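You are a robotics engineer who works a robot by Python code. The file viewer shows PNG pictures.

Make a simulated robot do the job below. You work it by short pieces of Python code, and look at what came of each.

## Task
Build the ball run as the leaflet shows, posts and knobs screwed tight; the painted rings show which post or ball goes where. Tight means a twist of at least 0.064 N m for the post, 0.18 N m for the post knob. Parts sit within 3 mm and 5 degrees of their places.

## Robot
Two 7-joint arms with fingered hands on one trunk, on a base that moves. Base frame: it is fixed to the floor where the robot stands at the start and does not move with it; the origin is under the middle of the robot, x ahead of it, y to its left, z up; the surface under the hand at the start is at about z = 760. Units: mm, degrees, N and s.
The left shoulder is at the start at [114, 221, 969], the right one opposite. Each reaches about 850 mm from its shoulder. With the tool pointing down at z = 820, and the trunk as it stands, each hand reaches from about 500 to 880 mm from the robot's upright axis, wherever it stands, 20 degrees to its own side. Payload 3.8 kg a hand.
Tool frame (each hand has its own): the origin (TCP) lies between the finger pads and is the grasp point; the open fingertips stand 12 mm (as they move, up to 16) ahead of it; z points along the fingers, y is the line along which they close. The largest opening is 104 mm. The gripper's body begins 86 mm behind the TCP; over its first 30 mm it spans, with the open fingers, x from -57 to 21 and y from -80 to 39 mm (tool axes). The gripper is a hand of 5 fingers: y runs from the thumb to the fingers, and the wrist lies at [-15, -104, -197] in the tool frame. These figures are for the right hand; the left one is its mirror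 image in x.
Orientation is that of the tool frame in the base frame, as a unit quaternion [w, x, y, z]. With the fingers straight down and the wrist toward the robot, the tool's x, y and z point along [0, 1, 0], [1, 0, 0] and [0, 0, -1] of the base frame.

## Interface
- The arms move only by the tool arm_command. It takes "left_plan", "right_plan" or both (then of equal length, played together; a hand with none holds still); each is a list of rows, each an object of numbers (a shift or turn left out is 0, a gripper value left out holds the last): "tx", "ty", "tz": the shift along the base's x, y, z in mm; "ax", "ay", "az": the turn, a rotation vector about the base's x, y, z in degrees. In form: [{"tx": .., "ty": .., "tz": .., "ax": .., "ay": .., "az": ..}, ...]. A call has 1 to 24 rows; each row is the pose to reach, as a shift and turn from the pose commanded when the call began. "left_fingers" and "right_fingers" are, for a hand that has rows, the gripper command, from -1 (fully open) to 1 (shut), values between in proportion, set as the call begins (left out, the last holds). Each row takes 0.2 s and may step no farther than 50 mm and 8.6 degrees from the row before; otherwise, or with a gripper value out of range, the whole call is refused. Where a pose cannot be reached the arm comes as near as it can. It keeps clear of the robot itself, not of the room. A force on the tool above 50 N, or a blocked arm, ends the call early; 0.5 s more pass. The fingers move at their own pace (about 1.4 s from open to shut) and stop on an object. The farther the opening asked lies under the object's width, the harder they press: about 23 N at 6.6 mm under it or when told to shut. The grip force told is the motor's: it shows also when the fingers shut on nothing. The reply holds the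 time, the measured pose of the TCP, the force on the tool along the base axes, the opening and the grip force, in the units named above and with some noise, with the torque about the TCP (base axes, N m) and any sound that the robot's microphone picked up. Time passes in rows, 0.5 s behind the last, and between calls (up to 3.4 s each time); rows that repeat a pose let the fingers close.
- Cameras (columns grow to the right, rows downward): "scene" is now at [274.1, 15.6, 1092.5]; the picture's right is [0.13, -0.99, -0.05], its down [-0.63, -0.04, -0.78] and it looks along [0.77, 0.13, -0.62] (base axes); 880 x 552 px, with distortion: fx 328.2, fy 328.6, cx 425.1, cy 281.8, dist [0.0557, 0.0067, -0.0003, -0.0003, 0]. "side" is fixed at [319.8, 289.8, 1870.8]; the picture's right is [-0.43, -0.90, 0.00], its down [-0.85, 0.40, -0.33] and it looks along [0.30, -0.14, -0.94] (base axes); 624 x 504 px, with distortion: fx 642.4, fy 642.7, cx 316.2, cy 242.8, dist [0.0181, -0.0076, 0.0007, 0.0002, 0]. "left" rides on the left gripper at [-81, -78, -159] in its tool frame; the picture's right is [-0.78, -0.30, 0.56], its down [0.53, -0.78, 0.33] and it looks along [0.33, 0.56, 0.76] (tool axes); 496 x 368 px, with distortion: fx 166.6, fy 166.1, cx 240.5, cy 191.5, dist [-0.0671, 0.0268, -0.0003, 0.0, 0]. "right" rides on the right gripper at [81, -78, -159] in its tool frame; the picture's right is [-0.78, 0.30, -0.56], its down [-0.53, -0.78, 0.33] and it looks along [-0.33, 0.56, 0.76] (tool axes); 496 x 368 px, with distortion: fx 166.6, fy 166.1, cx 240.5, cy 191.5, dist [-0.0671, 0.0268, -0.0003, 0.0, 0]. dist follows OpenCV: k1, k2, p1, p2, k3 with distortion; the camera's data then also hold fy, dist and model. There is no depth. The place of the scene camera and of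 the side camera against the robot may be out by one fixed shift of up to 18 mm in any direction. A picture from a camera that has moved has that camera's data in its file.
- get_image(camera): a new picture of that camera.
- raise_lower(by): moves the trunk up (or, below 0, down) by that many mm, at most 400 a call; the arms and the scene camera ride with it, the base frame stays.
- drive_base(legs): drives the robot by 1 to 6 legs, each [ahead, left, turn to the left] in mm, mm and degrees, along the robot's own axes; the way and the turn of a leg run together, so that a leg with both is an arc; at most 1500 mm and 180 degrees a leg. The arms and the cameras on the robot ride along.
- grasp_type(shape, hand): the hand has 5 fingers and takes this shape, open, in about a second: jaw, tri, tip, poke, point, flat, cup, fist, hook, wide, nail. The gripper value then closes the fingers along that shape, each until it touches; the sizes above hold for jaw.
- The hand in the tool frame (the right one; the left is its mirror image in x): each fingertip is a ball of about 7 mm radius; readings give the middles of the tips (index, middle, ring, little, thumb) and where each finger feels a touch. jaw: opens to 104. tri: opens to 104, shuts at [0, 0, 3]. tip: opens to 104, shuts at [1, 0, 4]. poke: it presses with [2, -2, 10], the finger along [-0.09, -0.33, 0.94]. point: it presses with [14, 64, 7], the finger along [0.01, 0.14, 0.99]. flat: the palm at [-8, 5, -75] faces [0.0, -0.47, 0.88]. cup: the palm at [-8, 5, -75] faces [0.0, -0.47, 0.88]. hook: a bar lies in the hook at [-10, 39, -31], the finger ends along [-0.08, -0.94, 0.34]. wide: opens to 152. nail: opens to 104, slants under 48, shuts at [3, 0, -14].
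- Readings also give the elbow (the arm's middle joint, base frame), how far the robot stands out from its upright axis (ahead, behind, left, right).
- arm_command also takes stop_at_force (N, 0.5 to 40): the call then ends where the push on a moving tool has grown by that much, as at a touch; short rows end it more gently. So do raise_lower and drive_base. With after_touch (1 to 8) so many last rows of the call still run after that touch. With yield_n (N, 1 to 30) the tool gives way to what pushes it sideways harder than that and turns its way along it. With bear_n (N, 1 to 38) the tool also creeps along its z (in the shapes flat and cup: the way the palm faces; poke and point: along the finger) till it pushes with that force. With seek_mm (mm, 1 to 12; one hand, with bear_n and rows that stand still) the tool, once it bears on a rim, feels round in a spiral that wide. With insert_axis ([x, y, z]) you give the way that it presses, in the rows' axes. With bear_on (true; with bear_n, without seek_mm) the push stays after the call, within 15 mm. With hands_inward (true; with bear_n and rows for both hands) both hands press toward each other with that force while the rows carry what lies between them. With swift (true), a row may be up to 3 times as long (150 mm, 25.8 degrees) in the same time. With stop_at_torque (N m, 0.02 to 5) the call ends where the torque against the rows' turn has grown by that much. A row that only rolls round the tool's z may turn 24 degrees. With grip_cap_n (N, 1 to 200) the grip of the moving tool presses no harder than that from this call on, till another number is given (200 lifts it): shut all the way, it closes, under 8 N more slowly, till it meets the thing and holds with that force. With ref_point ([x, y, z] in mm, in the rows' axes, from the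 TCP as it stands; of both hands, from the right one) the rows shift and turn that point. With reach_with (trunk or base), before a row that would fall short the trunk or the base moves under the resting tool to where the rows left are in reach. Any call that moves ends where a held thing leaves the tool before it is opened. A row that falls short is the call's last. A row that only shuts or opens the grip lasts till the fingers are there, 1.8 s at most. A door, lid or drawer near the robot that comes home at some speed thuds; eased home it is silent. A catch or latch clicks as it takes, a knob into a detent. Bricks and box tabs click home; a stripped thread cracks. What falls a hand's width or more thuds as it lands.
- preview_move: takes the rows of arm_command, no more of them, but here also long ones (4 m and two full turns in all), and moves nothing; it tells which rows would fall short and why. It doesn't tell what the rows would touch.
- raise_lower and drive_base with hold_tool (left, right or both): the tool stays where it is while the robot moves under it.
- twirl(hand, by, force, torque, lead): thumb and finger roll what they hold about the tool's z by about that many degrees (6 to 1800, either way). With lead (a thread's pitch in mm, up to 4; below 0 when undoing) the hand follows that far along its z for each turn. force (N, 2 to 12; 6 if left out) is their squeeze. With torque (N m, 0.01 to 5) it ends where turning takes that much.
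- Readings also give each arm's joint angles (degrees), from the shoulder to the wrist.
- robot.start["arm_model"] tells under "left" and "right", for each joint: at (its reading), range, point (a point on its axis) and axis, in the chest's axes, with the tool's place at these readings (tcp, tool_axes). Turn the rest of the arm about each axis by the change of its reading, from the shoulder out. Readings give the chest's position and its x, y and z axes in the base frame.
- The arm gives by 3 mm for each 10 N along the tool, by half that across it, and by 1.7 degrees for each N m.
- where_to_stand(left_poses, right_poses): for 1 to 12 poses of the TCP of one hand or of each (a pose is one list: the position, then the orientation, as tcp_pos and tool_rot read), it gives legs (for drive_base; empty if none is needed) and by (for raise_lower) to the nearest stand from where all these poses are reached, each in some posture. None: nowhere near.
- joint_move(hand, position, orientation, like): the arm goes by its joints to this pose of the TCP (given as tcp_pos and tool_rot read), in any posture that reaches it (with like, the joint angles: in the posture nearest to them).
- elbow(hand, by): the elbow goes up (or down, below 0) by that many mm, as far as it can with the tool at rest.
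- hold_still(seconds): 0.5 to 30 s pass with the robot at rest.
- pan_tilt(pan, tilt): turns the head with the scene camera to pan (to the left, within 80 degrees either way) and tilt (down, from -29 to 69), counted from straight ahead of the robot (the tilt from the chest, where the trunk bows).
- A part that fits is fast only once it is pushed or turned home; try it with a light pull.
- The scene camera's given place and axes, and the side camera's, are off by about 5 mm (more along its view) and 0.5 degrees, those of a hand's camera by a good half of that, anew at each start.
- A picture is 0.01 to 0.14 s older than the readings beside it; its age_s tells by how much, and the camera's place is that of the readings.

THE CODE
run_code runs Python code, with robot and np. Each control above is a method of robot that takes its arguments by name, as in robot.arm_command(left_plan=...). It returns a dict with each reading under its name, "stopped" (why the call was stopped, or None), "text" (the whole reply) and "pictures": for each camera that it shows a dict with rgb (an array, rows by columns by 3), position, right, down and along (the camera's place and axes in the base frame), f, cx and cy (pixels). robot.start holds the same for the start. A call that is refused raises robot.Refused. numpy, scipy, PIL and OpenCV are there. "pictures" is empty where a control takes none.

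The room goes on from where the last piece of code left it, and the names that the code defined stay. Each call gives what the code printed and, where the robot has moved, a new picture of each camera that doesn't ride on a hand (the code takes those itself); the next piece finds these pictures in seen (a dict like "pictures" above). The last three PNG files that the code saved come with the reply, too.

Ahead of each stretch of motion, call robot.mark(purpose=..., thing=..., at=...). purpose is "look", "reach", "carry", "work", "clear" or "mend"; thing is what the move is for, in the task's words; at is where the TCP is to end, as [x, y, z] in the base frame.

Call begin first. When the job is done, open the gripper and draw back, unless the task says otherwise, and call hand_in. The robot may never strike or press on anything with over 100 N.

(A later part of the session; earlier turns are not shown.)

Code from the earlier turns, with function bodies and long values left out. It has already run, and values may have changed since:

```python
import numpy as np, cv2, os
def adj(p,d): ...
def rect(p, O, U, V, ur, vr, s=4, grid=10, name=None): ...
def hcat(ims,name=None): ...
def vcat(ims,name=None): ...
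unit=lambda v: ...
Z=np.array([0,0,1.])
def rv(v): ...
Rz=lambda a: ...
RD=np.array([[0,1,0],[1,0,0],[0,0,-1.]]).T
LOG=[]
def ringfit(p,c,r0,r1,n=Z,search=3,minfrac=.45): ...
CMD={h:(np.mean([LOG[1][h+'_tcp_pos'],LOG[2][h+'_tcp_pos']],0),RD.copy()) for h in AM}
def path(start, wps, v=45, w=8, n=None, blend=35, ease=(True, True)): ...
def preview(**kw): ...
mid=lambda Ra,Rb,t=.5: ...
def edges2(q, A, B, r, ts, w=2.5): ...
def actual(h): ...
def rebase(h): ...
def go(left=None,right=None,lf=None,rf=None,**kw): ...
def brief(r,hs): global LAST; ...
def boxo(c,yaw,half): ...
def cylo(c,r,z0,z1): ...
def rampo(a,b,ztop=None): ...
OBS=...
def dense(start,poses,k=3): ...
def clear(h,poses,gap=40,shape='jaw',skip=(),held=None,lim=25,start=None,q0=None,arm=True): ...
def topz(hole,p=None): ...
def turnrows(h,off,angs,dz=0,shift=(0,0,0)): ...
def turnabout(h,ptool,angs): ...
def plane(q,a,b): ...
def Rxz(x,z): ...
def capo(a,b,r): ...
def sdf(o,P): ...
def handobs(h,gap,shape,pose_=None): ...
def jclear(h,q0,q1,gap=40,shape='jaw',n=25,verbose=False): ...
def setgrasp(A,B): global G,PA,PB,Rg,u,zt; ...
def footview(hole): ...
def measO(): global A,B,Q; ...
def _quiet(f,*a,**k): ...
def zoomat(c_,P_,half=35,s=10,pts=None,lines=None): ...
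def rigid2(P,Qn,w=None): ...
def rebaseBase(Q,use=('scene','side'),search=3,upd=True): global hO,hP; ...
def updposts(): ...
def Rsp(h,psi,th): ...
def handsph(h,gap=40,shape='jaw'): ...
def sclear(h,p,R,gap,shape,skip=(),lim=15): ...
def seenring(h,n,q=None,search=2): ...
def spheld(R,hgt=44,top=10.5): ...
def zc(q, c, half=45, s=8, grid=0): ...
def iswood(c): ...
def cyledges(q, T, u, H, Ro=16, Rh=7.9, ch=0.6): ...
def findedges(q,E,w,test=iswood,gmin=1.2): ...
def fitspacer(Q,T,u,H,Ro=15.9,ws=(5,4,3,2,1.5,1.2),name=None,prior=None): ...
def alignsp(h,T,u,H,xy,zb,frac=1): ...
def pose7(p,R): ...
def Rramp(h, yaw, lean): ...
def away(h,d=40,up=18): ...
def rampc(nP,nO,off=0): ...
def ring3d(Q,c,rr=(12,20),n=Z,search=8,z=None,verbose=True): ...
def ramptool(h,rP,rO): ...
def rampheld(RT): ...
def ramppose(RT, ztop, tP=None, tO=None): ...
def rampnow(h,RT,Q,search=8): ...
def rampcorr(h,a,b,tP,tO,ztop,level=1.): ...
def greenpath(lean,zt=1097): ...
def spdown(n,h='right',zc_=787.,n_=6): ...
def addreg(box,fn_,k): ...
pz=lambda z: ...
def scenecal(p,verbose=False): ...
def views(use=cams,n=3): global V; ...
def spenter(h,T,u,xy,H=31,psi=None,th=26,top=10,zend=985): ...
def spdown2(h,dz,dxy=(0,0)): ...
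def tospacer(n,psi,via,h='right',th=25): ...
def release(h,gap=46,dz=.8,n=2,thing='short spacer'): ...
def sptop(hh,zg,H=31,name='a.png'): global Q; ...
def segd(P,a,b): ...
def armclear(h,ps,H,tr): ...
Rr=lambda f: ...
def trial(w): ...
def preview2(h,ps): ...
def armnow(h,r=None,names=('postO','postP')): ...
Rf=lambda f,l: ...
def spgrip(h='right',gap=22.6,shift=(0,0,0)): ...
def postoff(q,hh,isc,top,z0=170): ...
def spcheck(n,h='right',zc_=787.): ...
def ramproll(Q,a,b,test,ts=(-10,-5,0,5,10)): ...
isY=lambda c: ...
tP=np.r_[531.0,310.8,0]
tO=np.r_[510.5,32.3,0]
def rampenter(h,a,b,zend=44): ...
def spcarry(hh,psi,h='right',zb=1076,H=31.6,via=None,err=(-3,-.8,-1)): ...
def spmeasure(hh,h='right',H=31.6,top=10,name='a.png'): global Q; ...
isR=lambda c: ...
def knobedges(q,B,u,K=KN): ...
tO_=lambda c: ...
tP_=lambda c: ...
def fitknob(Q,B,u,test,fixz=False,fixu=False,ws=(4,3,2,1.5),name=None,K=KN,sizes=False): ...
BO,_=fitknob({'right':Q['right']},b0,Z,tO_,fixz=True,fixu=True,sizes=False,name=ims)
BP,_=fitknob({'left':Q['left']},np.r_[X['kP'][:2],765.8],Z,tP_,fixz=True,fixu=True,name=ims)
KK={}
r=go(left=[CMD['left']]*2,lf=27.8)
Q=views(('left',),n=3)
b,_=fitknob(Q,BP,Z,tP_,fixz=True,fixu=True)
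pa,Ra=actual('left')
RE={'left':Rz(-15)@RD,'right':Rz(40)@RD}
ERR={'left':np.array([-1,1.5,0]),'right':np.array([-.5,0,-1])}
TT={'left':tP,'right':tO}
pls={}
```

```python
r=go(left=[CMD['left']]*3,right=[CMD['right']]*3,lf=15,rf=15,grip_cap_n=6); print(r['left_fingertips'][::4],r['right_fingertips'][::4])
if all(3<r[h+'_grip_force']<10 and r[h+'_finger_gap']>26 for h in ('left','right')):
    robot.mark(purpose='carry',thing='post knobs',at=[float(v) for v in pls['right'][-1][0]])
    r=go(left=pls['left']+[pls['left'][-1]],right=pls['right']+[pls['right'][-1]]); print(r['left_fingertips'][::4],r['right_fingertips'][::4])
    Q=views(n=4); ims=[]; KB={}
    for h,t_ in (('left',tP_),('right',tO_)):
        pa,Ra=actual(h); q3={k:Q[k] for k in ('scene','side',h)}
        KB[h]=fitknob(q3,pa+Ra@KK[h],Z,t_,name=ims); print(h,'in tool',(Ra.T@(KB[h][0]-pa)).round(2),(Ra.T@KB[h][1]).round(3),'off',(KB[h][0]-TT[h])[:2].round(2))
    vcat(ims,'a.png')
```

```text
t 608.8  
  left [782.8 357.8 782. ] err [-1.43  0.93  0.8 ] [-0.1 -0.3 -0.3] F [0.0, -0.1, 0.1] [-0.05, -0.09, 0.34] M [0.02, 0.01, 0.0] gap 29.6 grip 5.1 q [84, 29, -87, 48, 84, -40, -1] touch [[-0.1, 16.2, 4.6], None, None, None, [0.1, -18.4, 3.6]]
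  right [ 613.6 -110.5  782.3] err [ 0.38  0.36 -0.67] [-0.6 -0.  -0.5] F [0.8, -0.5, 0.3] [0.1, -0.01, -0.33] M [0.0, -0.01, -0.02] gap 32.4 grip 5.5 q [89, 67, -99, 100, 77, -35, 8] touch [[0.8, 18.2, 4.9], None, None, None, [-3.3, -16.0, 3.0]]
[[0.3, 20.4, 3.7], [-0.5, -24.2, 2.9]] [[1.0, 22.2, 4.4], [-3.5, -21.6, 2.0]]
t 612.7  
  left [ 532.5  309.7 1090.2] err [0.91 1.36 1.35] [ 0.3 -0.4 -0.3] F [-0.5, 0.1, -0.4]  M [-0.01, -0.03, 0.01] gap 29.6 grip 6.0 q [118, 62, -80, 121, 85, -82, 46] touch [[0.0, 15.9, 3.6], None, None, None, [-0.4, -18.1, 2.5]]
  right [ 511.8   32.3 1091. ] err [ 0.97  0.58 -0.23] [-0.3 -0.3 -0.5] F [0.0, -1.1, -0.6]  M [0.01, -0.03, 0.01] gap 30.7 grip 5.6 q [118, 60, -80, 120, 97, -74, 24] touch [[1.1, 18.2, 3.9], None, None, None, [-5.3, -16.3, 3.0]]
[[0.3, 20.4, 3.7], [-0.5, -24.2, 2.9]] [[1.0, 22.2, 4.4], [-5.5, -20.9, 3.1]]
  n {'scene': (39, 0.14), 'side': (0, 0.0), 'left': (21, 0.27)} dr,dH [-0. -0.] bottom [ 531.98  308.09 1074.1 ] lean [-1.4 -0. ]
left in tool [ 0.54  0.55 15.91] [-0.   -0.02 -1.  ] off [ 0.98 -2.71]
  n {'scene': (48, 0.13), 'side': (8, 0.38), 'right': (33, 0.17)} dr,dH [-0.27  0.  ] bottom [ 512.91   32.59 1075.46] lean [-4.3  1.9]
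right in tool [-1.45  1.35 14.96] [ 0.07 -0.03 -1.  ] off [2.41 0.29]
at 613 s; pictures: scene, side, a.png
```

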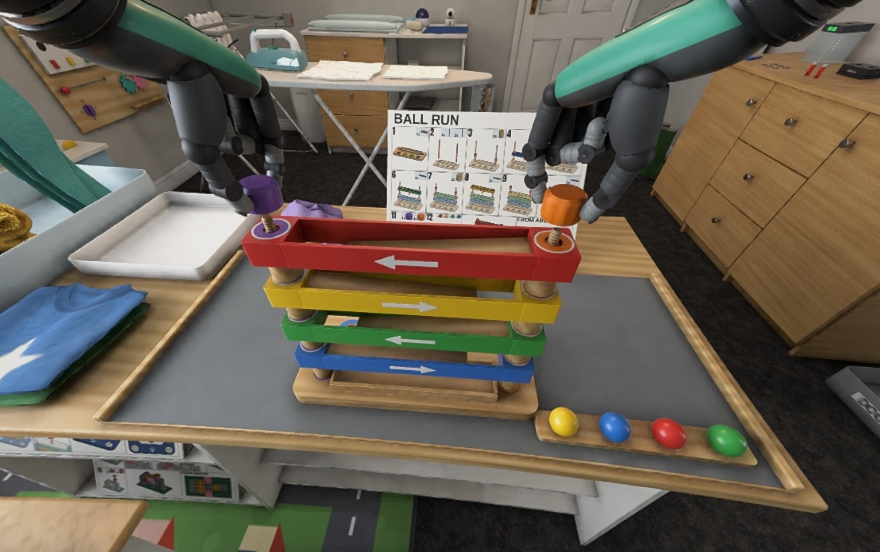

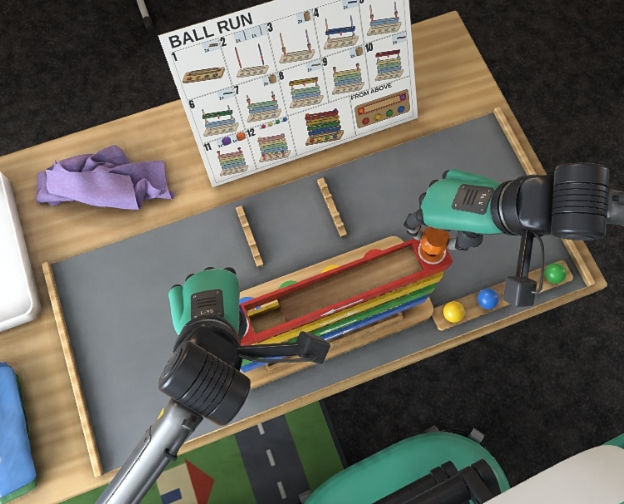

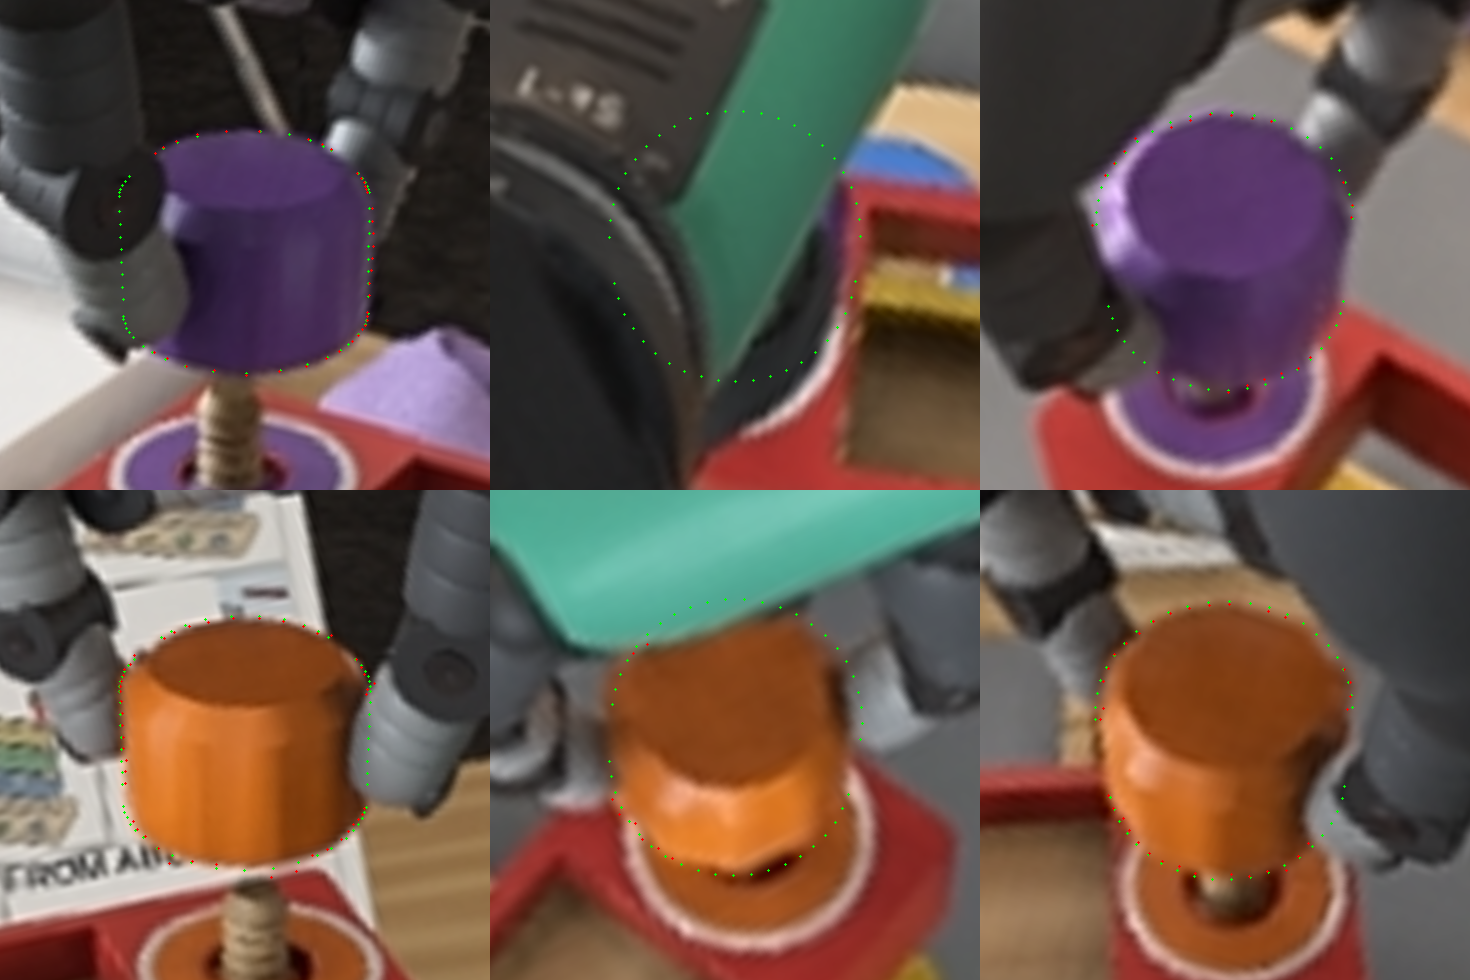

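```python
def tie(Q,h,c,z=1048.5):
    out={}
    for k,q in Q.items():
        f=ringfit(q,np.r_[c[:2],z],12,20,search=2,minfrac=.3); out[k]=None if f is None else f[0]; print('  ring',k,None if f is None else (f[0].round(2),round(f[1],2),round(f[2],2)))
    return out
RG0={'left':np.array([530.3,309.95,1048.5]),'right':np.array([510.0,31.75,1048.5])}
ims=[]
for h,t_ in (('left',tP_),('right',tO_)):
    q3={k:Q[k] for k in ('scene','side',h)}; o=tie(q3,h,RG0[h])
    for k in ('scene',h):
        if o[k] is not None: q3[k]=adj(q3[k],np.r_[RG0[h]-o[k],0,0,0])
    q3.pop('side')
    KB[h]=fitknob(q3,*KB[h],t_,name=ims,ws=(2.5,2,1.5))
    for k in q3:
        top=np.r_[TT[h][:2],1056.]; E=edges2(q3[k],top-[0,0,4],top+[0,0,4],4.9,np.array([2,4,6.]),w=1.5); print('  stub',k,[(round(float((e[0]-top)@e[1]),2),round(e[2],2)) for e in E],E[0][1].round(2) if E else '')
    ims.append(hcat([rect(q3[k],np.r_[TT[h][:2],0],unit(np.cross(np.r_[TT[h][:2],1060]-q3[k]['position'],Z)),Z,(-24,25),(1040,1105),10,5) for k in q3]))
vcat([hcat(ims[0::2]),hcat(ims[1::2])],'a.png')
```

```text
ring scene (array([ 530.21,  309.44, 1048.5 ]), np.float64(0.9), np.float64(0.13))
  ring side None
  ring left (array([ 530.59,  309.53, 1048.5 ]), np.float64(0.54), np.float64(0.26))
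  n {'scene': (39, 0.14), 'left': (23, 0.27)} dr,dH [-0.04 -0.  ] bottom [ 531.53  308.32 1074.38] lean [-1.7  0.1]
  stub scene [(0.03, np.float64(4.7)), (0.01, np.float64(4.68)), (0.01, np.float64(4.69))] [-0.49  0.87  0.  ]
  stub left [] 
  ring scene (array([ 509.91,   31.58, 1048.5 ]), np.float64(0.88), np.float64(0.1))
  ring side (array([ 510.28,   31.76, 1048.5 ]), np.float64(0.58), np.float64(0.13))
  ring right (array([ 509.45,   31.86, 1048.5 ]), np.float64(0.65), np.float64(0.13))
  n {'scene': (51, 0.09), 'right': (32, 0.18)} dr,dH [-0.21  0.  ] bottom [ 513.53   32.33 1075.06] lean [-3.  2.]
  stub scene [(-0.02, np.float64(4.71)), (-0.16, np.float64(4.85)), (-0.21, np.float64(4.9))] [ 0.42  0.91 -0.  ]
  stub right []
at 613 s; pictures: a.png
```

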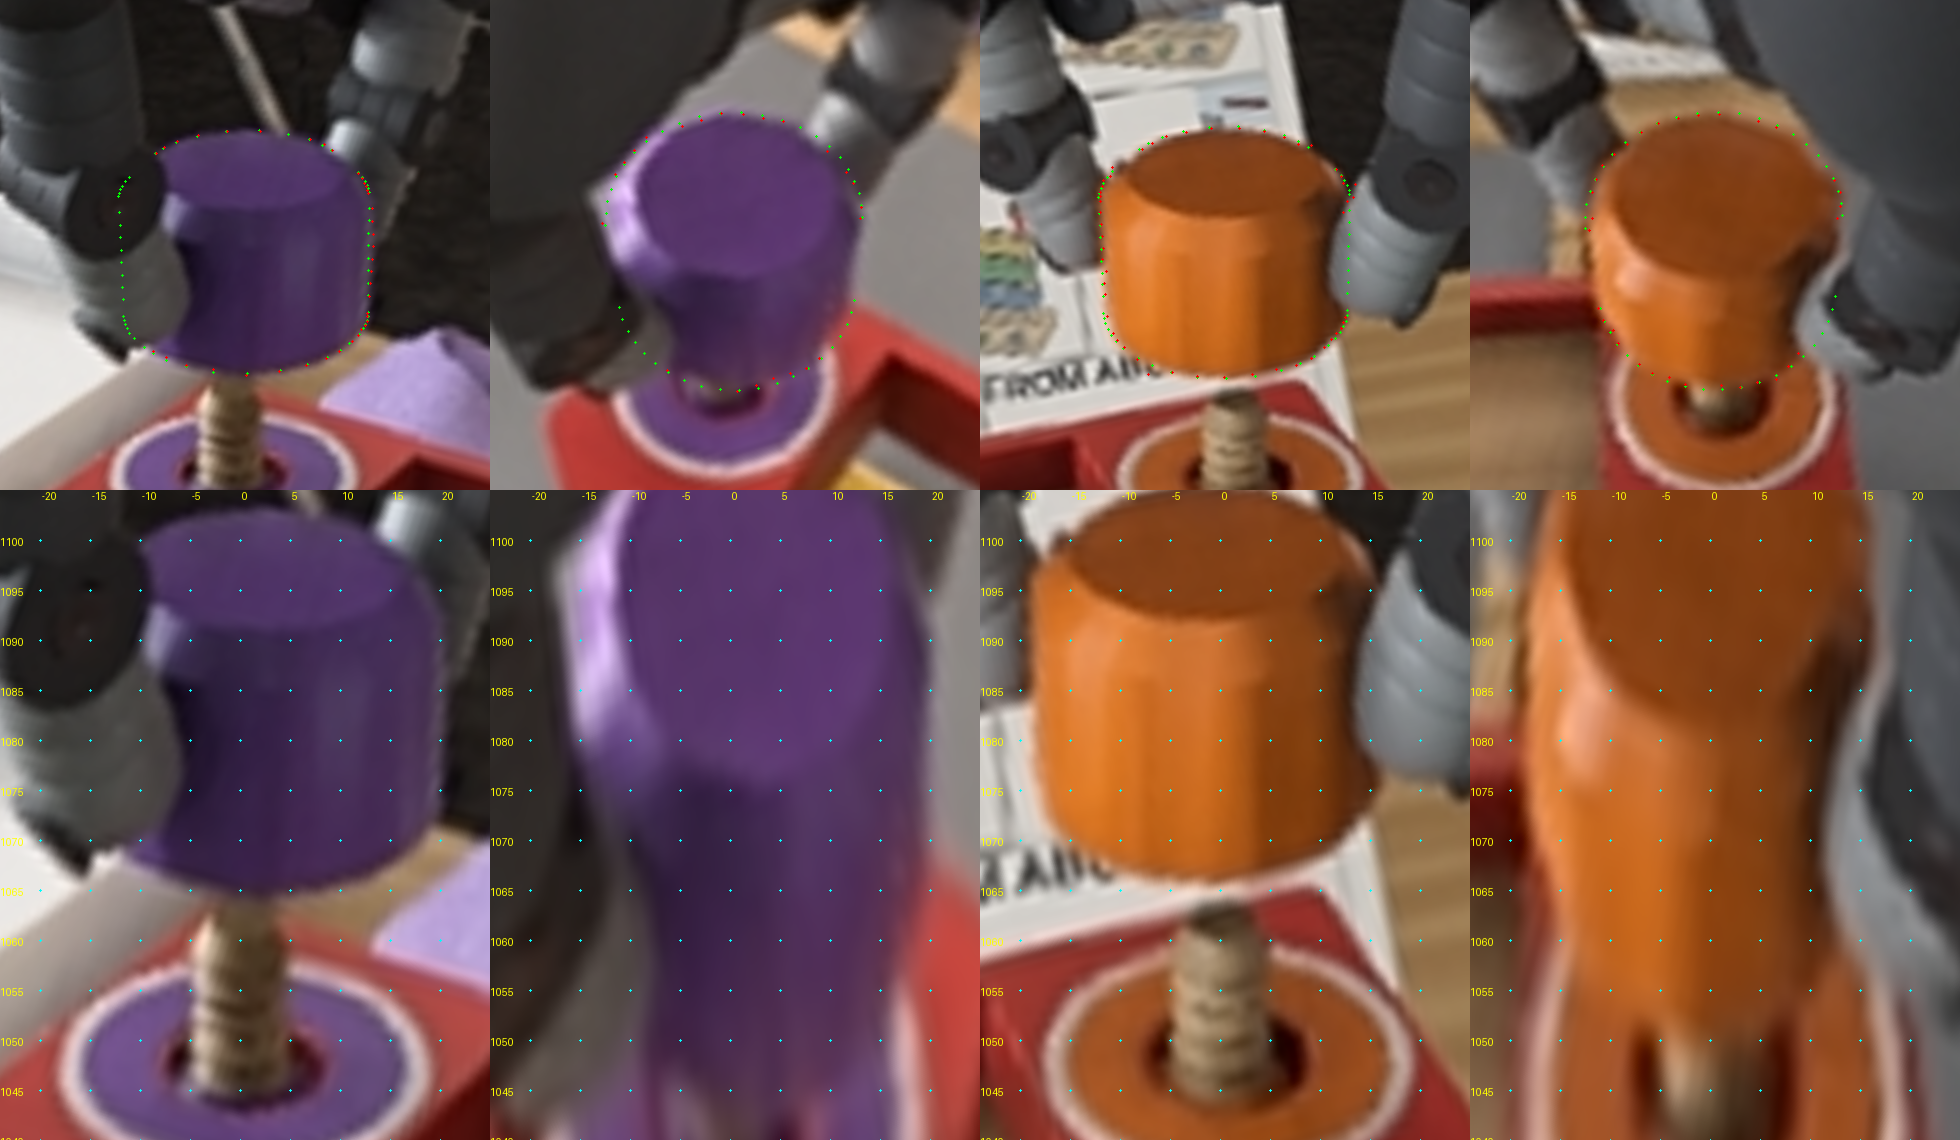

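```python
KB={'left':(np.array([531.7,308.2,1074.3]),unit([np.radians(-1.5),0,1])),'right':(np.array([513.2,32.4,1075.2]),unit([np.radians(-3.6),np.radians(2),1]))}
ST={'left':np.array([530.9,310.65]),'right':np.array([510.5,32.25])}
pls={}
for h in ('left','right'):
    B_,u_=KB[h]; c=B_+u_*4; p,R=CMD[h]; d=np.r_[ST[h]-c[:2],1067-B_[2]]; print(h,d)
    pls[h]=[(p+d*np.array([t_,t_,t_**1.5]),R) for t_ in (.4,.8,1)]
b=pls['right'][-1]; pls['right']+=[(b[0]-[0,0,z_],b[1]) for z_ in np.arange(1.5,16.6,1.5)]
robot.mark(purpose='carry',thing='orange knob onto the orange post',at=[float(v) for v in pls['right'][-1][0]])
r=go(left=pls['left'],right=pls['right']+[pls['right'][-1]]*2,stop_at_force=2); print(r['right_fingertips'][::4])
def knobnow(h,zg,name='a.png'):
    global Q
    Q=views(('scene','side',h),n=4); q3={k:Q[k] for k in ('scene',h)}; ims=[]
    B_,u_=fitknob(q3,np.r_[ST[h],zg],Z,tP_ if h=='left' else tO_,name=ims); pa,Ra=actual(h); print(h,'in tool',(Ra.T@(B_-pa)).round(2),(Ra.T@u_).round(3))
    im=rect(Q['scene'],np.r_[ST[h],0],unit(np.cross(np.r_[ST[h],1060]-Q['scene']['position'],Z)),Z,(-24,25),(1040,1089),10,5)
    hcat([ims[0],im]).save(name); return B_,u_
B_,u_=knobnow('right',actual('right')[0][2]-15.5)
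```

```text
left [-0.7   2.45 -7.3 ]
right [-2.45 -0.29 -8.2 ]
t 615.2 STOP: stopped in row 10 (right hand): the force on the tool changed by as much as was asked; the commanded pose now lies on the row's line, as far along as the tool got 
  left [ 531.1  312.3 1083.1] err [0.2  1.51 1.55] [ 0.1 -0.5 -0.2] F [0.2, -0.9, 0.1]  M [-0.03, 0.0, -0.03] gap 28.0 grip 6.0 q [117, 63, -80, 122, 84, -81, 46] touch [[0.3, 15.3, 4.0], None, None, None, [-1.2, -18.5, 2.2]]
  right [ 508.3   33.3 1074.8] err [-0.08  1.87  8.27] [-0.2 -0.  -0.5] F [-2.5, 0.2, -2.3]  M [0.0, 0.01, -0.02] gap 30.3 grip 5.6 q [116, 62, -80, 122, 95, -72, 24] touch [[1.3, 17.8, 4.4], None, None, None, [-4.6, -16.5, 2.8]]
[[1.0, 22.2, 4.4], [-5.3, -22.1, 2.7]]
  n {'scene': (51, 0.12), 'right': (32, 0.19)} dr,dH [-0.08  0.  ] bottom [ 512.39   31.35 1056.59] lean [-2.5  1.9]
right in tool [-2.6   1.97 19.22] [ 0.05 -0.01 -1.  ]
at 615 s; pictures: scene, side, a.png
```

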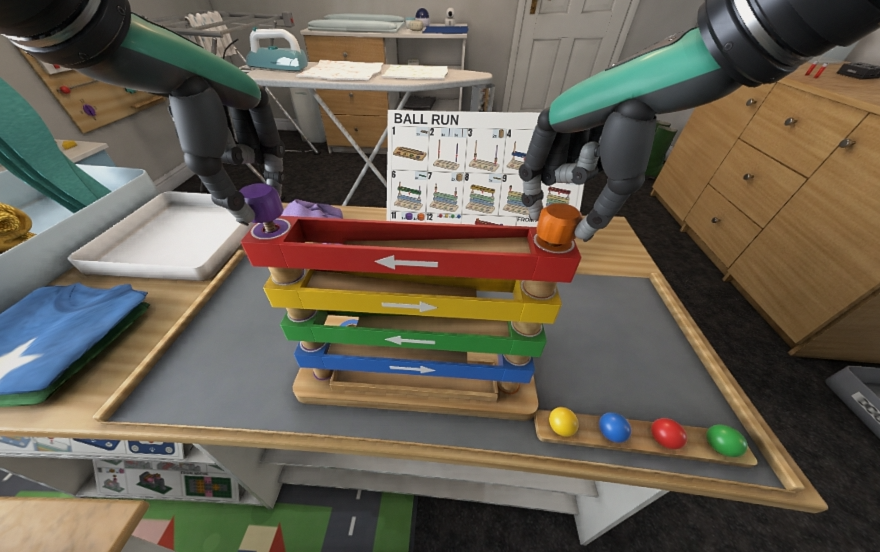

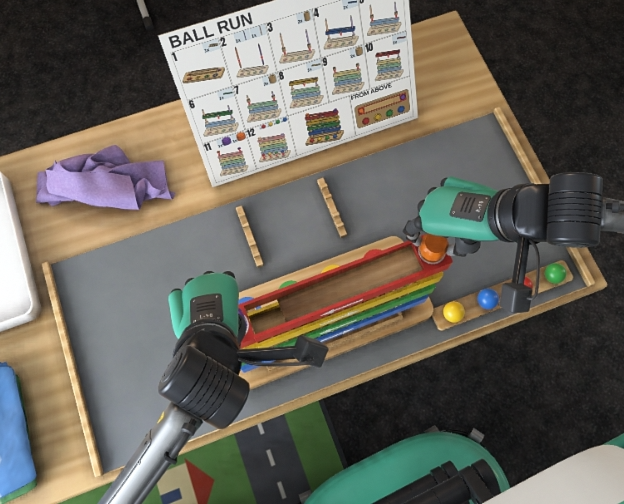

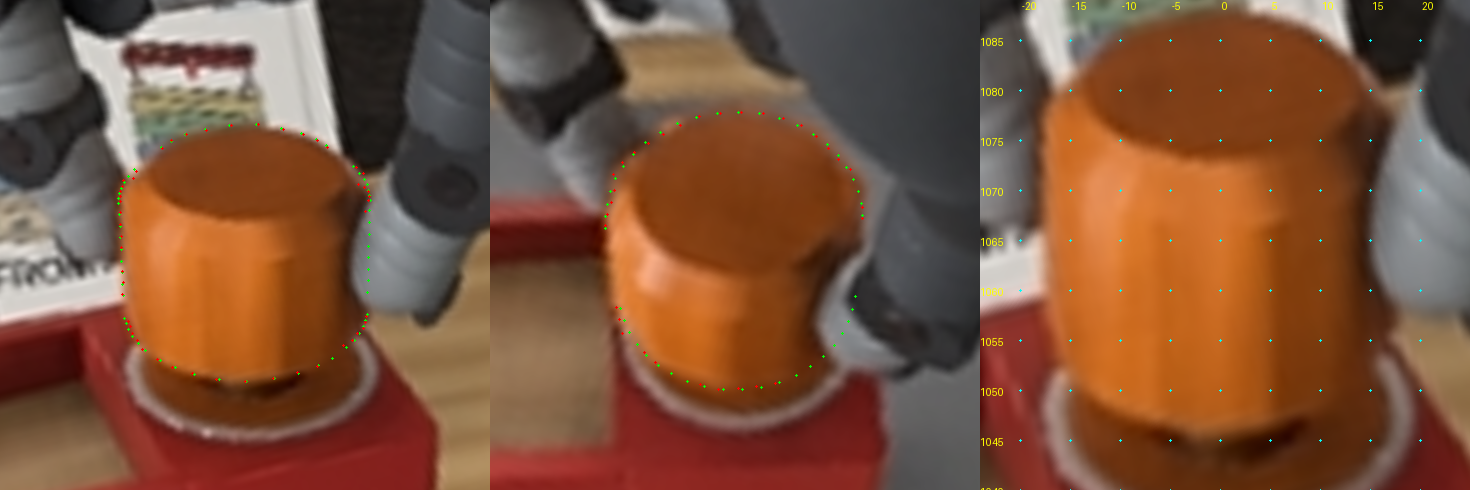

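```python
r=robot.hold_still(seconds=.5); brief(r,['left','right']); print(r['right_fingertips'][::4]); print([l for l in r['text'].split('\n') if 'allow' in l or 'sound' in l])
Q=views(('scene','side','right','left'),n=4)
for h in ('left','right'): tie({k:Q[k] for k in ('scene','side',h)},h,RG0[h])
q3={k:Q[k] for k in ('scene','right')}
for B0 in (1056,1059):
    fitknob(q3,np.r_[ST['right'],B0],Z,tO_)
print(actual('right')[0])
```

```text
t 615.7  
  left [ 531.1  312.4 1083. ] err [0.04 1.12 0.81] [ 0.1 -0.5 -0.2] F [-0.9, 0.4, -0.6] [-0.37, -0.16, -0.17] M [0.0, 0.03, 0.0] gap 28.0 grip 5.8 q [117, 63, -80, 122, 84, -81, 46] touch [[0.0, 15.7, 4.1], None, None, None, [-0.9, -18.4, 2.5]]
  right [ 508.4   33.3 1074.8] err [-0.77  1.32 -1.02] [-0.2 -0.  -0.5] F [-0.9, -0.1, -3.4] [-1.19, 0.44, -2.33] M [-0.02, 0.02, -0.03] gap 30.3 grip 5.5 q [116, 62, -80, 122, 95, -72, 24] touch [[0.3, 17.9, 3.6], None, None, None, [-4.6, -16.0, 2.9]]
[[1.0, 22.2, 4.4], [-5.3, -22.1, 2.7]]
[]
  ring scene (array([ 530.17,  309.38, 1048.5 ]), np.float64(0.85), np.float64(0.13))
  ring side None
  ring left None
  ring scene (array([ 509.95,   31.61, 1048.5 ]), np.float64(0.58), np.float64(0.11))
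  ring side (array([ 510.35,   32.17, 1048.5 ]), np.float64(0.33), np.float64(0.19))
  ring right None
  n {'scene': (51, 0.12), 'right': (30, 0.17)} dr,dH [-0.13  0.  ] bottom [ 512.06   31.35 1056.94] lean [-2.8  2.4]
  n {'scene': (49, 0.11), 'right': (32, 0.21)} dr,dH [-0.12  0.  ] bottom [ 512.15   31.33 1056.88] lean [-2.8  2.3]
[ 509.28   31.92 1075.91]
at 616 s; pictures: scene, side
```

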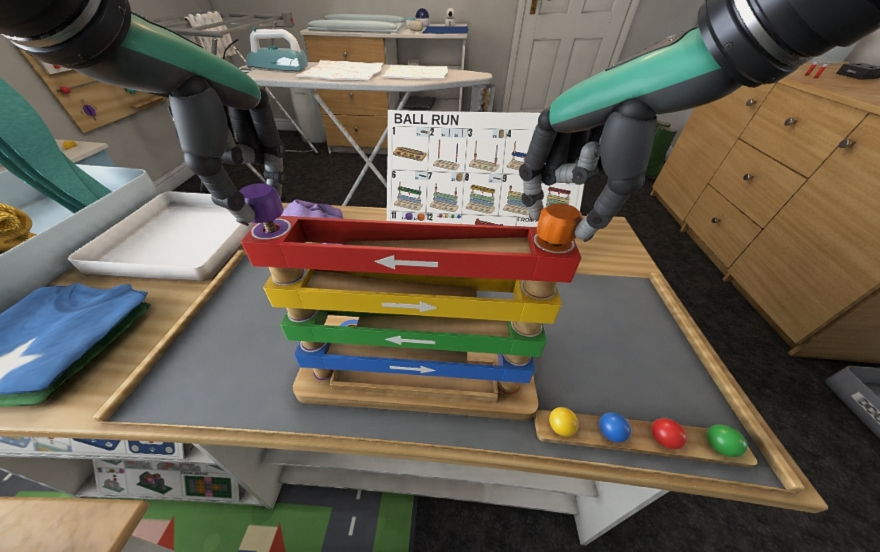

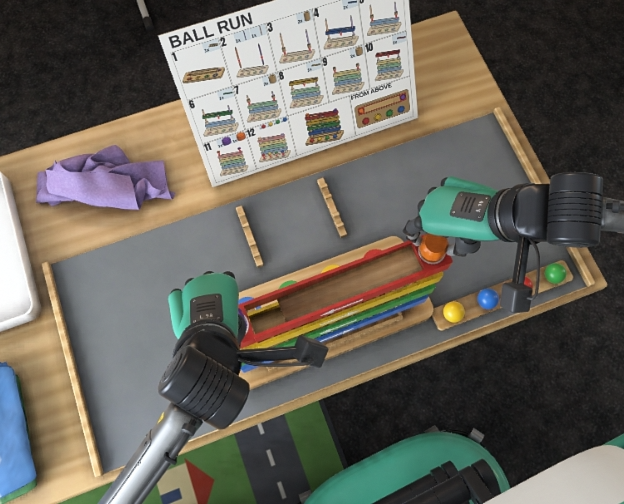

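```python
print(LAST['text'])
knobnow('right',1057.5,'a.png'); knobnow('left',1067,'b.png')
```

```text
clock: 615.7
left_tcp_pos: [531.1, 312.4, 1083.0]
left_tool_rot: [-0.001, 0.793, 0.609, 0.003]
left_force: [-0.9, 0.4, -0.6]
left_mean force: [-0.37, -0.16, -0.17]
left_moment: [0.0, 0.03, 0.0]
left_finger_gap: 28.0
left_grip_force: 5.8
left_shape: tip
left_fingertips: [[0.3, 20.4, 3.7], [8.6, -2.7, -58.2], [25.1, -4.3, -65.8], [36.1, -4.6, -71.8], [-0.4, -24.3, 3.0]]
left_touch: [[0.0, 15.7, 4.1], -, -, -, [-0.9, -18.4, 2.5]]
left_joint angles: [116.7, 62.8, -79.9, 122.3, 83.8, -80.9, 46.4]
left_elbow: [273.6, 628.6, 1173.2]
right_tcp_pos: [508.4, 33.3, 1074.8]
right_tool_rot: [-0.001, 0.423, 0.906, 0.002]
right_force: [-0.9, -0.1, -3.4]
right_mean force: [-1.19, 0.44, -2.33]
right_moment: [-0.02, 0.02, -0.03]
right_finger_gap: 30.3
right_grip_force: 5.5
right_shape: tip
right_fingertips: [[1.0, 22.2, 4.4], [-9.9, -2.2, -59.4], [-25.2, -5.1, -65.4], [-36.9, -6.0, -70.3], [-5.3, -22.1, 2.7]]
right_touch: [[0.3, 17.9, 3.6], -, -, -, [-4.6, -16.0, 2.9]]
right_joint angles: [116.1, 61.7, -80.2, 121.9, 95.1, -72.3, 24.1]
right_elbow: [279.4, -302.8, 1169.9]
trunk travel left (down, up): [-201.0, 255.0]
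robot x, y, heading: [62.9, 161.1, -0.1]
stands out: [513.0, 379.0, 526.0, 542.0]
chest position: [77.9, 150.6, 1128.3]
chest axes: [[0.9861, 0.0022, -0.1662], [-0.0008, 1.0, 0.0082], [0.1662, -0.008, 0.9861]]
head pan, tilt: [0.0, 34.0]
  n {'scene': (50, 0.13), 'right': (27, 0.17)} dr,dH [-0.12  0.  ] bottom [ 511.97   31.44 1056.99] lean [-2.7  2.1]
right in tool [-2.13  1.66 18.91] [ 0.06 -0.01 -1.  ]
  n {'scene': (37, 0.11), 'left': (24, 0.28)} dr,dH [ 0.07 -0.  ] bottom [ 532.14  311.15 1065.15] lean [-2.9 -0.5]
left in tool [-0.1   0.97 16.95] [-0.01 -0.04 -1.  ]
at 616 s; pictures: a.png, b.png
```

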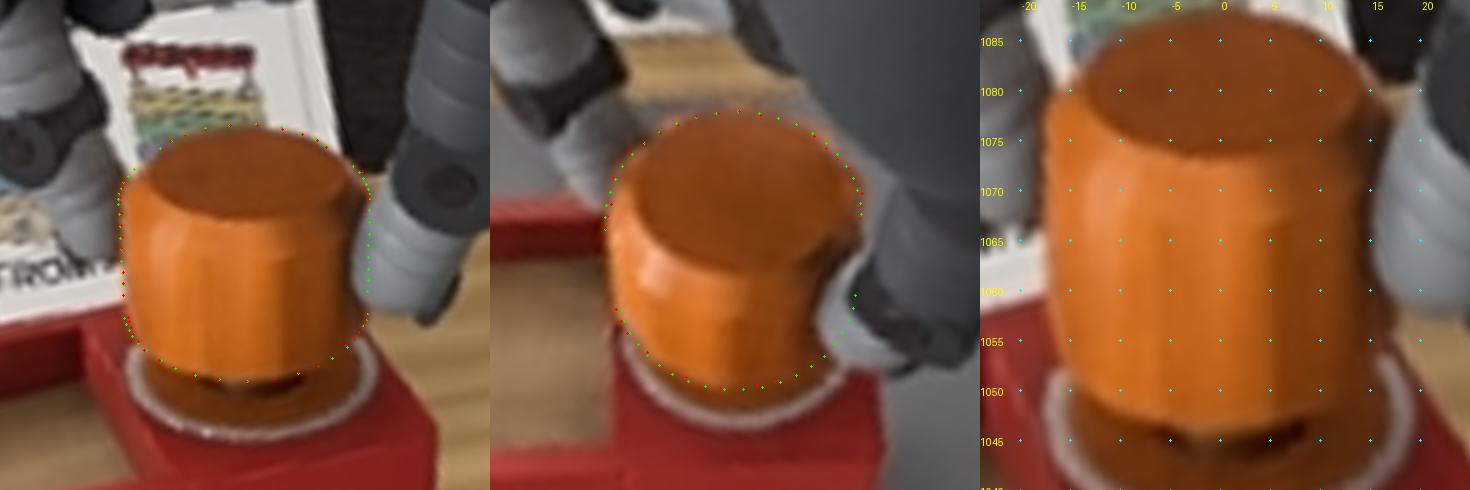

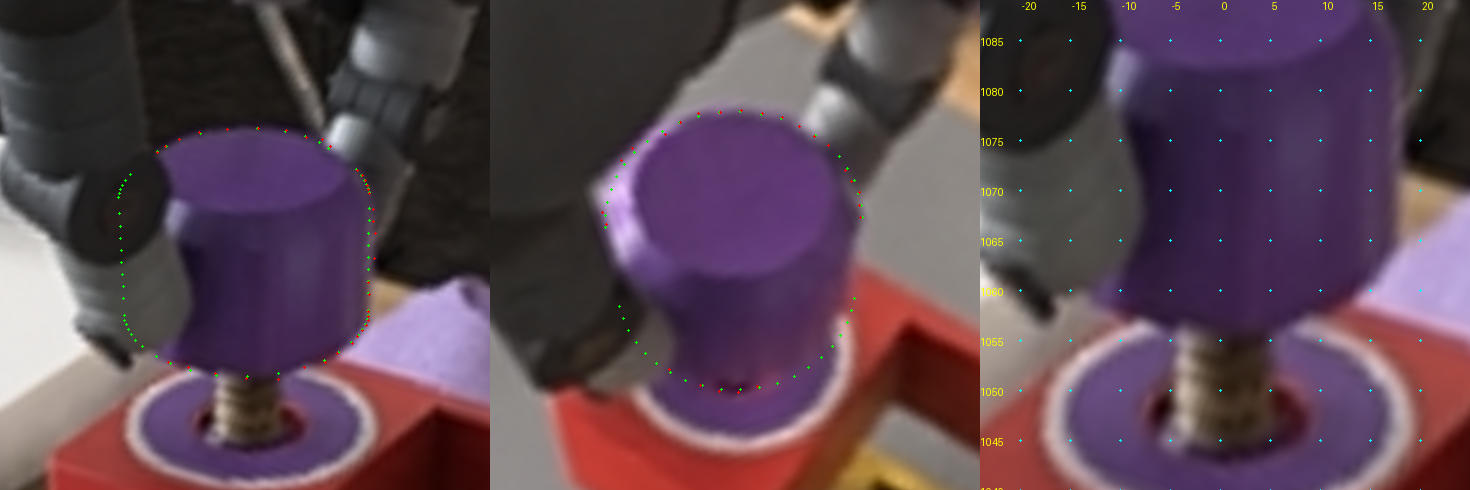

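```python
print(CMD['left'][0],actual('left')[0],CMD['right'][0],actual('right')[0])
p,R=CMD['left']
robot.mark(purpose='carry',thing='purple post knob',at=[float(p[0]),float(p[1]),float(p[2]-9.5)])
ps=[(p+np.array([-0.4,-0.3,0])*min(1,i/2)-[0,0,d],R) for i,d in zip(range(1,9),[1.5,3,4.5,6,7.3,8.5,9.5,10.3])]
r=go(left=ps,stop_at_force=2)
brief(r,['right'])
knobnow('left',1058,'b.png')
```

```text
[ 531.06  311.28 1082.19] [ 531.14  311.4  1082.11] [ 509.17   31.98 1075.82] [ 509.26   31.95 1075.89]
t 617.9 STOP: stopped in row 8 (left hand): the force on the tool changed by as much as was asked; the commanded pose now lies on the row's line, as far along as the tool got 
  left [ 530.7  311.  1073.4] err [0.04 0.02 1.51] [ 0.1 -0.5 -0.2] F [1.0, -2.4, -0.4]  M [-0.01, -0.02, 0.0] gap 28.5 grip 6.0 q [116, 63, -80, 123, 83, -80, 47] touch [[-0.6, 16.3, 4.1], None, None, None, [-0.4, -17.2, 3.3]]
t 617.9 STOP: stopped in row 8 (left hand): the force on the tool changed by as much as was asked; the commanded pose now lies on the row's line, as far along as the tool got 
  right [ 508.9   31.4 1075.6] err [-0.27 -0.58 -0.22] [-0.2 -0.  -0.5] F [-0.8, -0.7, -0.1]  M [0.0, -0.01, -0.01] gap 30.4 grip 6.1 q [116, 62, -80, 122, 95, -72, 24] touch [[1.3, 18.4, 4.2], None, None, None, [-4.7, -16.2, 3.4]]
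  n {'scene': (27, 0.15), 'left': (14, 0.41)} dr,dH [0.03 0.  ] bottom [ 529.32  309.77 1058.24] lean [-2.9  0.9]
left in tool [-1.57 -0.25 15.18] [ 0.01 -0.05 -1.  ]
at 618 s; pictures: scene, side, b.png
```

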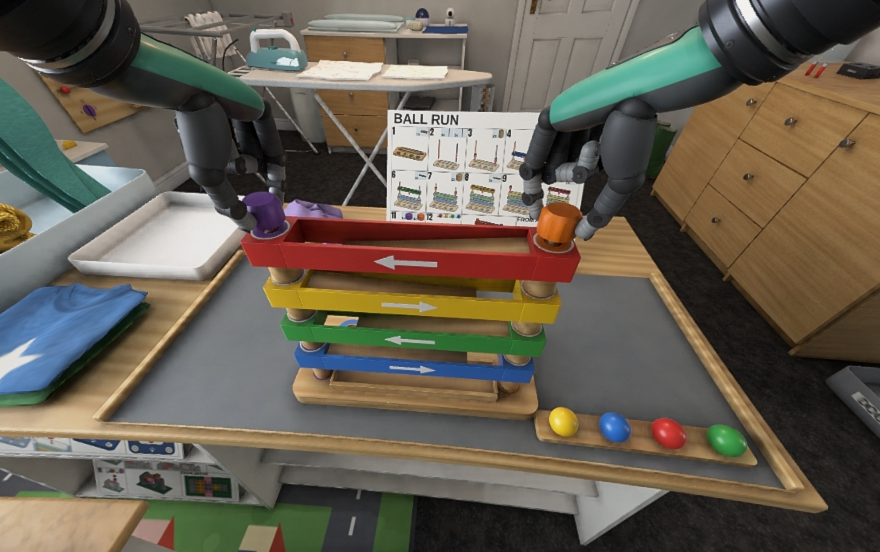

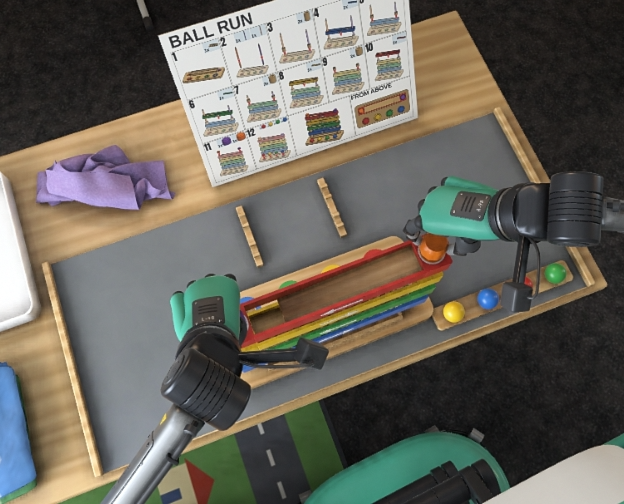

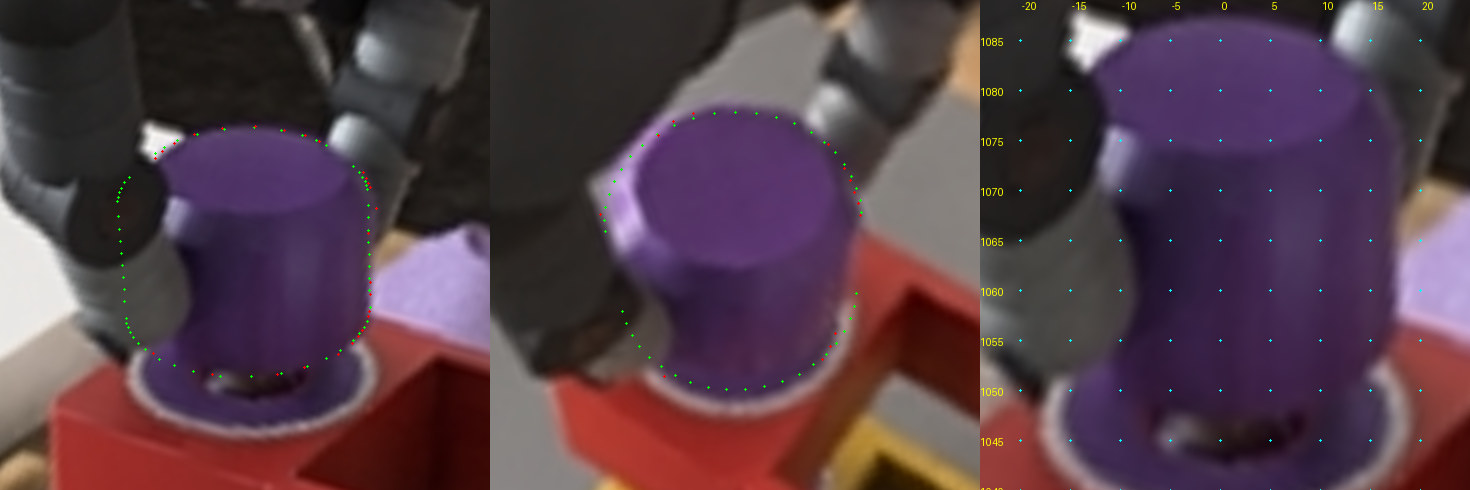

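```python
p=CMD['right'][0]
robot.mark(purpose='work',thing='orange post knob',at=[float(p[0]),float(p[1]),float(p[2]-4)])
r=robot.twirl(hand='right',by=400,force=6,lead=3.4,torque=0.22)
brief(r,['right','left']); CMD['right']=actual('right')
print(r['right_fingertips'])
knobnow('right',1054,'a.png')
```

```text
t 642.3  ['fingers rolled: 400.0', 'strokes: 12']
  right [ 509.3   32.6 1071.9] err [ 0.13  0.62 -3.92] [-0.2 -0.2 -0.5] F [-0.4, 0.3, 0.2]  M [-0.02, 0.0, -0.03] gap 31.6 grip 0.0 q [116, 62, -80, 122, 95, -72, 24] touch 
  left [ 530.9  311.3 1073.3] err [ 0.99  0.18 -0.13] [ 0.1 -0.5 -0.2] F [0.1, -1.0, -0.2]  M [-0.01, 0.0, -0.01] gap 29.3 grip 6.0 q [116, 64, -80, 123, 83, -80, 47] touch [[-0.3, 16.9, 3.4], None, None, None, [-0.8, -17.8, 2.8]]
[[7.0, 26.6, 3.9], [-9.2, -1.3, -51.3], [-24.5, -6.0, -59.5], [-36.6, -7.2, -65.0], [-10.2, -25.5, 4.3]]
  n {'scene': (54, 0.1), 'right': (27, 0.3)} dr,dH [-0.16 -0.  ] bottom [ 508.41   32.91 1054.5 ] lean [-1.   0.4]
right in tool [ 0.72  0.21 17.61] [ 0.02 -0.   -1.  ]
at 642 s; pictures: scene, side, a.png
```

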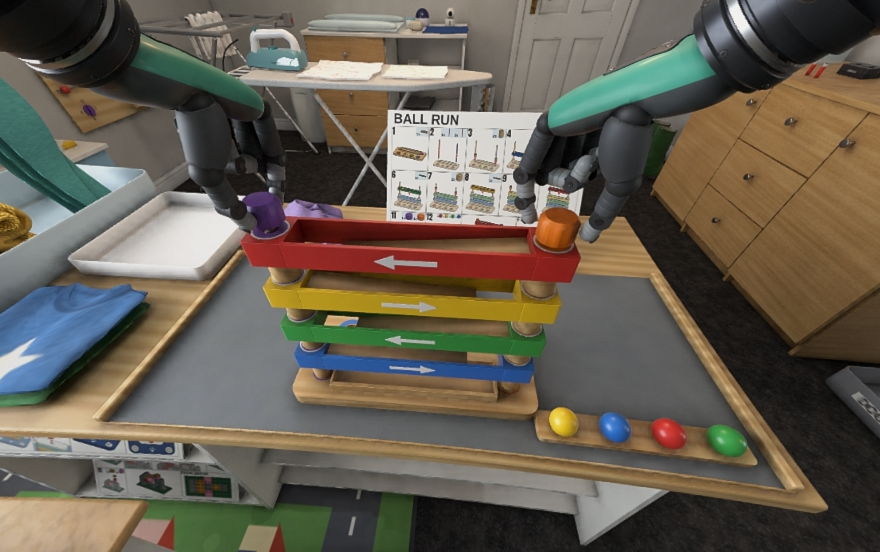

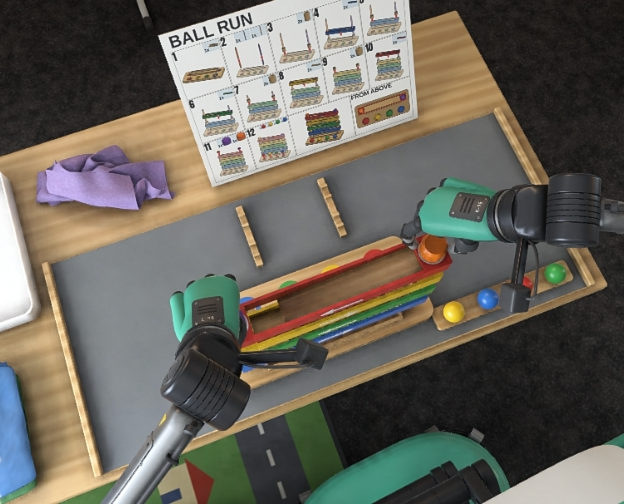

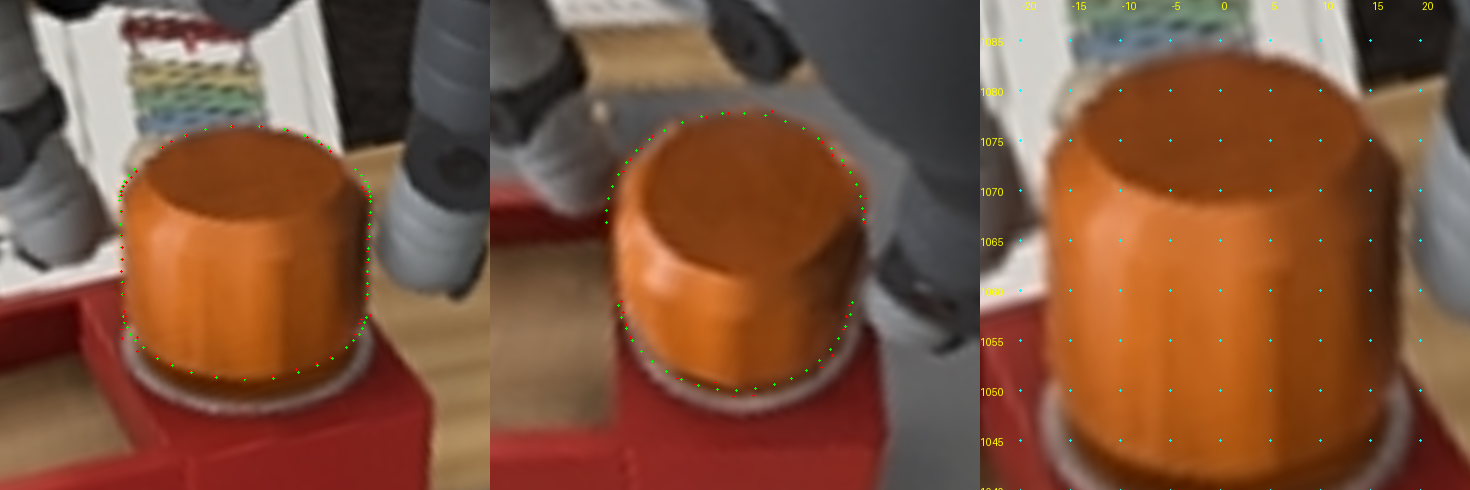

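```python
p,R=CMD['right']
robot.mark(purpose='work',thing='orange post knob',at=[float(p[0]),float(p[1]),float(p[2]-6)])
r=go(right=[(p-[0,0,1.2],R)],grip_cap_n=200)
r=robot.twirl(hand='right',by=700,force=6,lead=3.4,torque=0.22)
brief(r,['right','left']); CMD['right']=actual('right')
print(r['right_fingertips'])
knobnow('right',1049,'a.png')
```

```text
t 642.8  
  right [ 509.1   32.6 1071.6] err [0.47 0.45 0.69] [0.1 0.1 0.1] F [-0.1, 0.1, 0.2]  M [0.0, 0.0, -0.02] gap 40.8 grip 0.1 q [116, 62, -80, 122, 95, -72, 24] touch 
t 690.1 STOP: the twist at the wrist rose to the torque asked for ['fingers rolled: 611.0', 'strokes: 15']
  right [ 510.3   34.4 1064.9] err [ 1.67  2.25 -6.01] [  0.8   0.  -41.1] F [-0.6, -0.8, 0.5] [0.19, 0.06, 0.19] M [0.03, 0.0, 0.02] gap 42.3 grip 0.1 q [116, 53, -80, 127, 76, -93, 74] touch 
  left [ 530.6  311.2 1074.2] err [0.69 0.08 0.77] [ 0.1 -0.5 -0.2] F [0.1, -0.6, -1.0] [0.27, -0.39, 0.04] M [-0.02, -0.08, 0.02] gap 30.1 grip 6.0 q [116, 63, -80, 123, 83, -80, 47] touch [[0.0, 16.7, 4.4], None, None, None, [-1.1, -18.0, 3.1]]
[[0.4, 28.1, 4.2], [-9.2, -4.1, -46.3], [-24.2, -6.9, -56.4], [-36.1, -8.0, -62.1], [0.7, -28.9, 3.1]]
  n {'scene': (29, 0.24), 'right': (38, 0.24)} dr,dH [0.11 0.  ] bottom [ 511.18   32.77 1047.65] lean [-5.4  0.3]
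right in tool [-1.18  0.96 17.19] [ 0.01 -0.08 -1.  ]
at 690 s; pictures: scene, side, a.png
```

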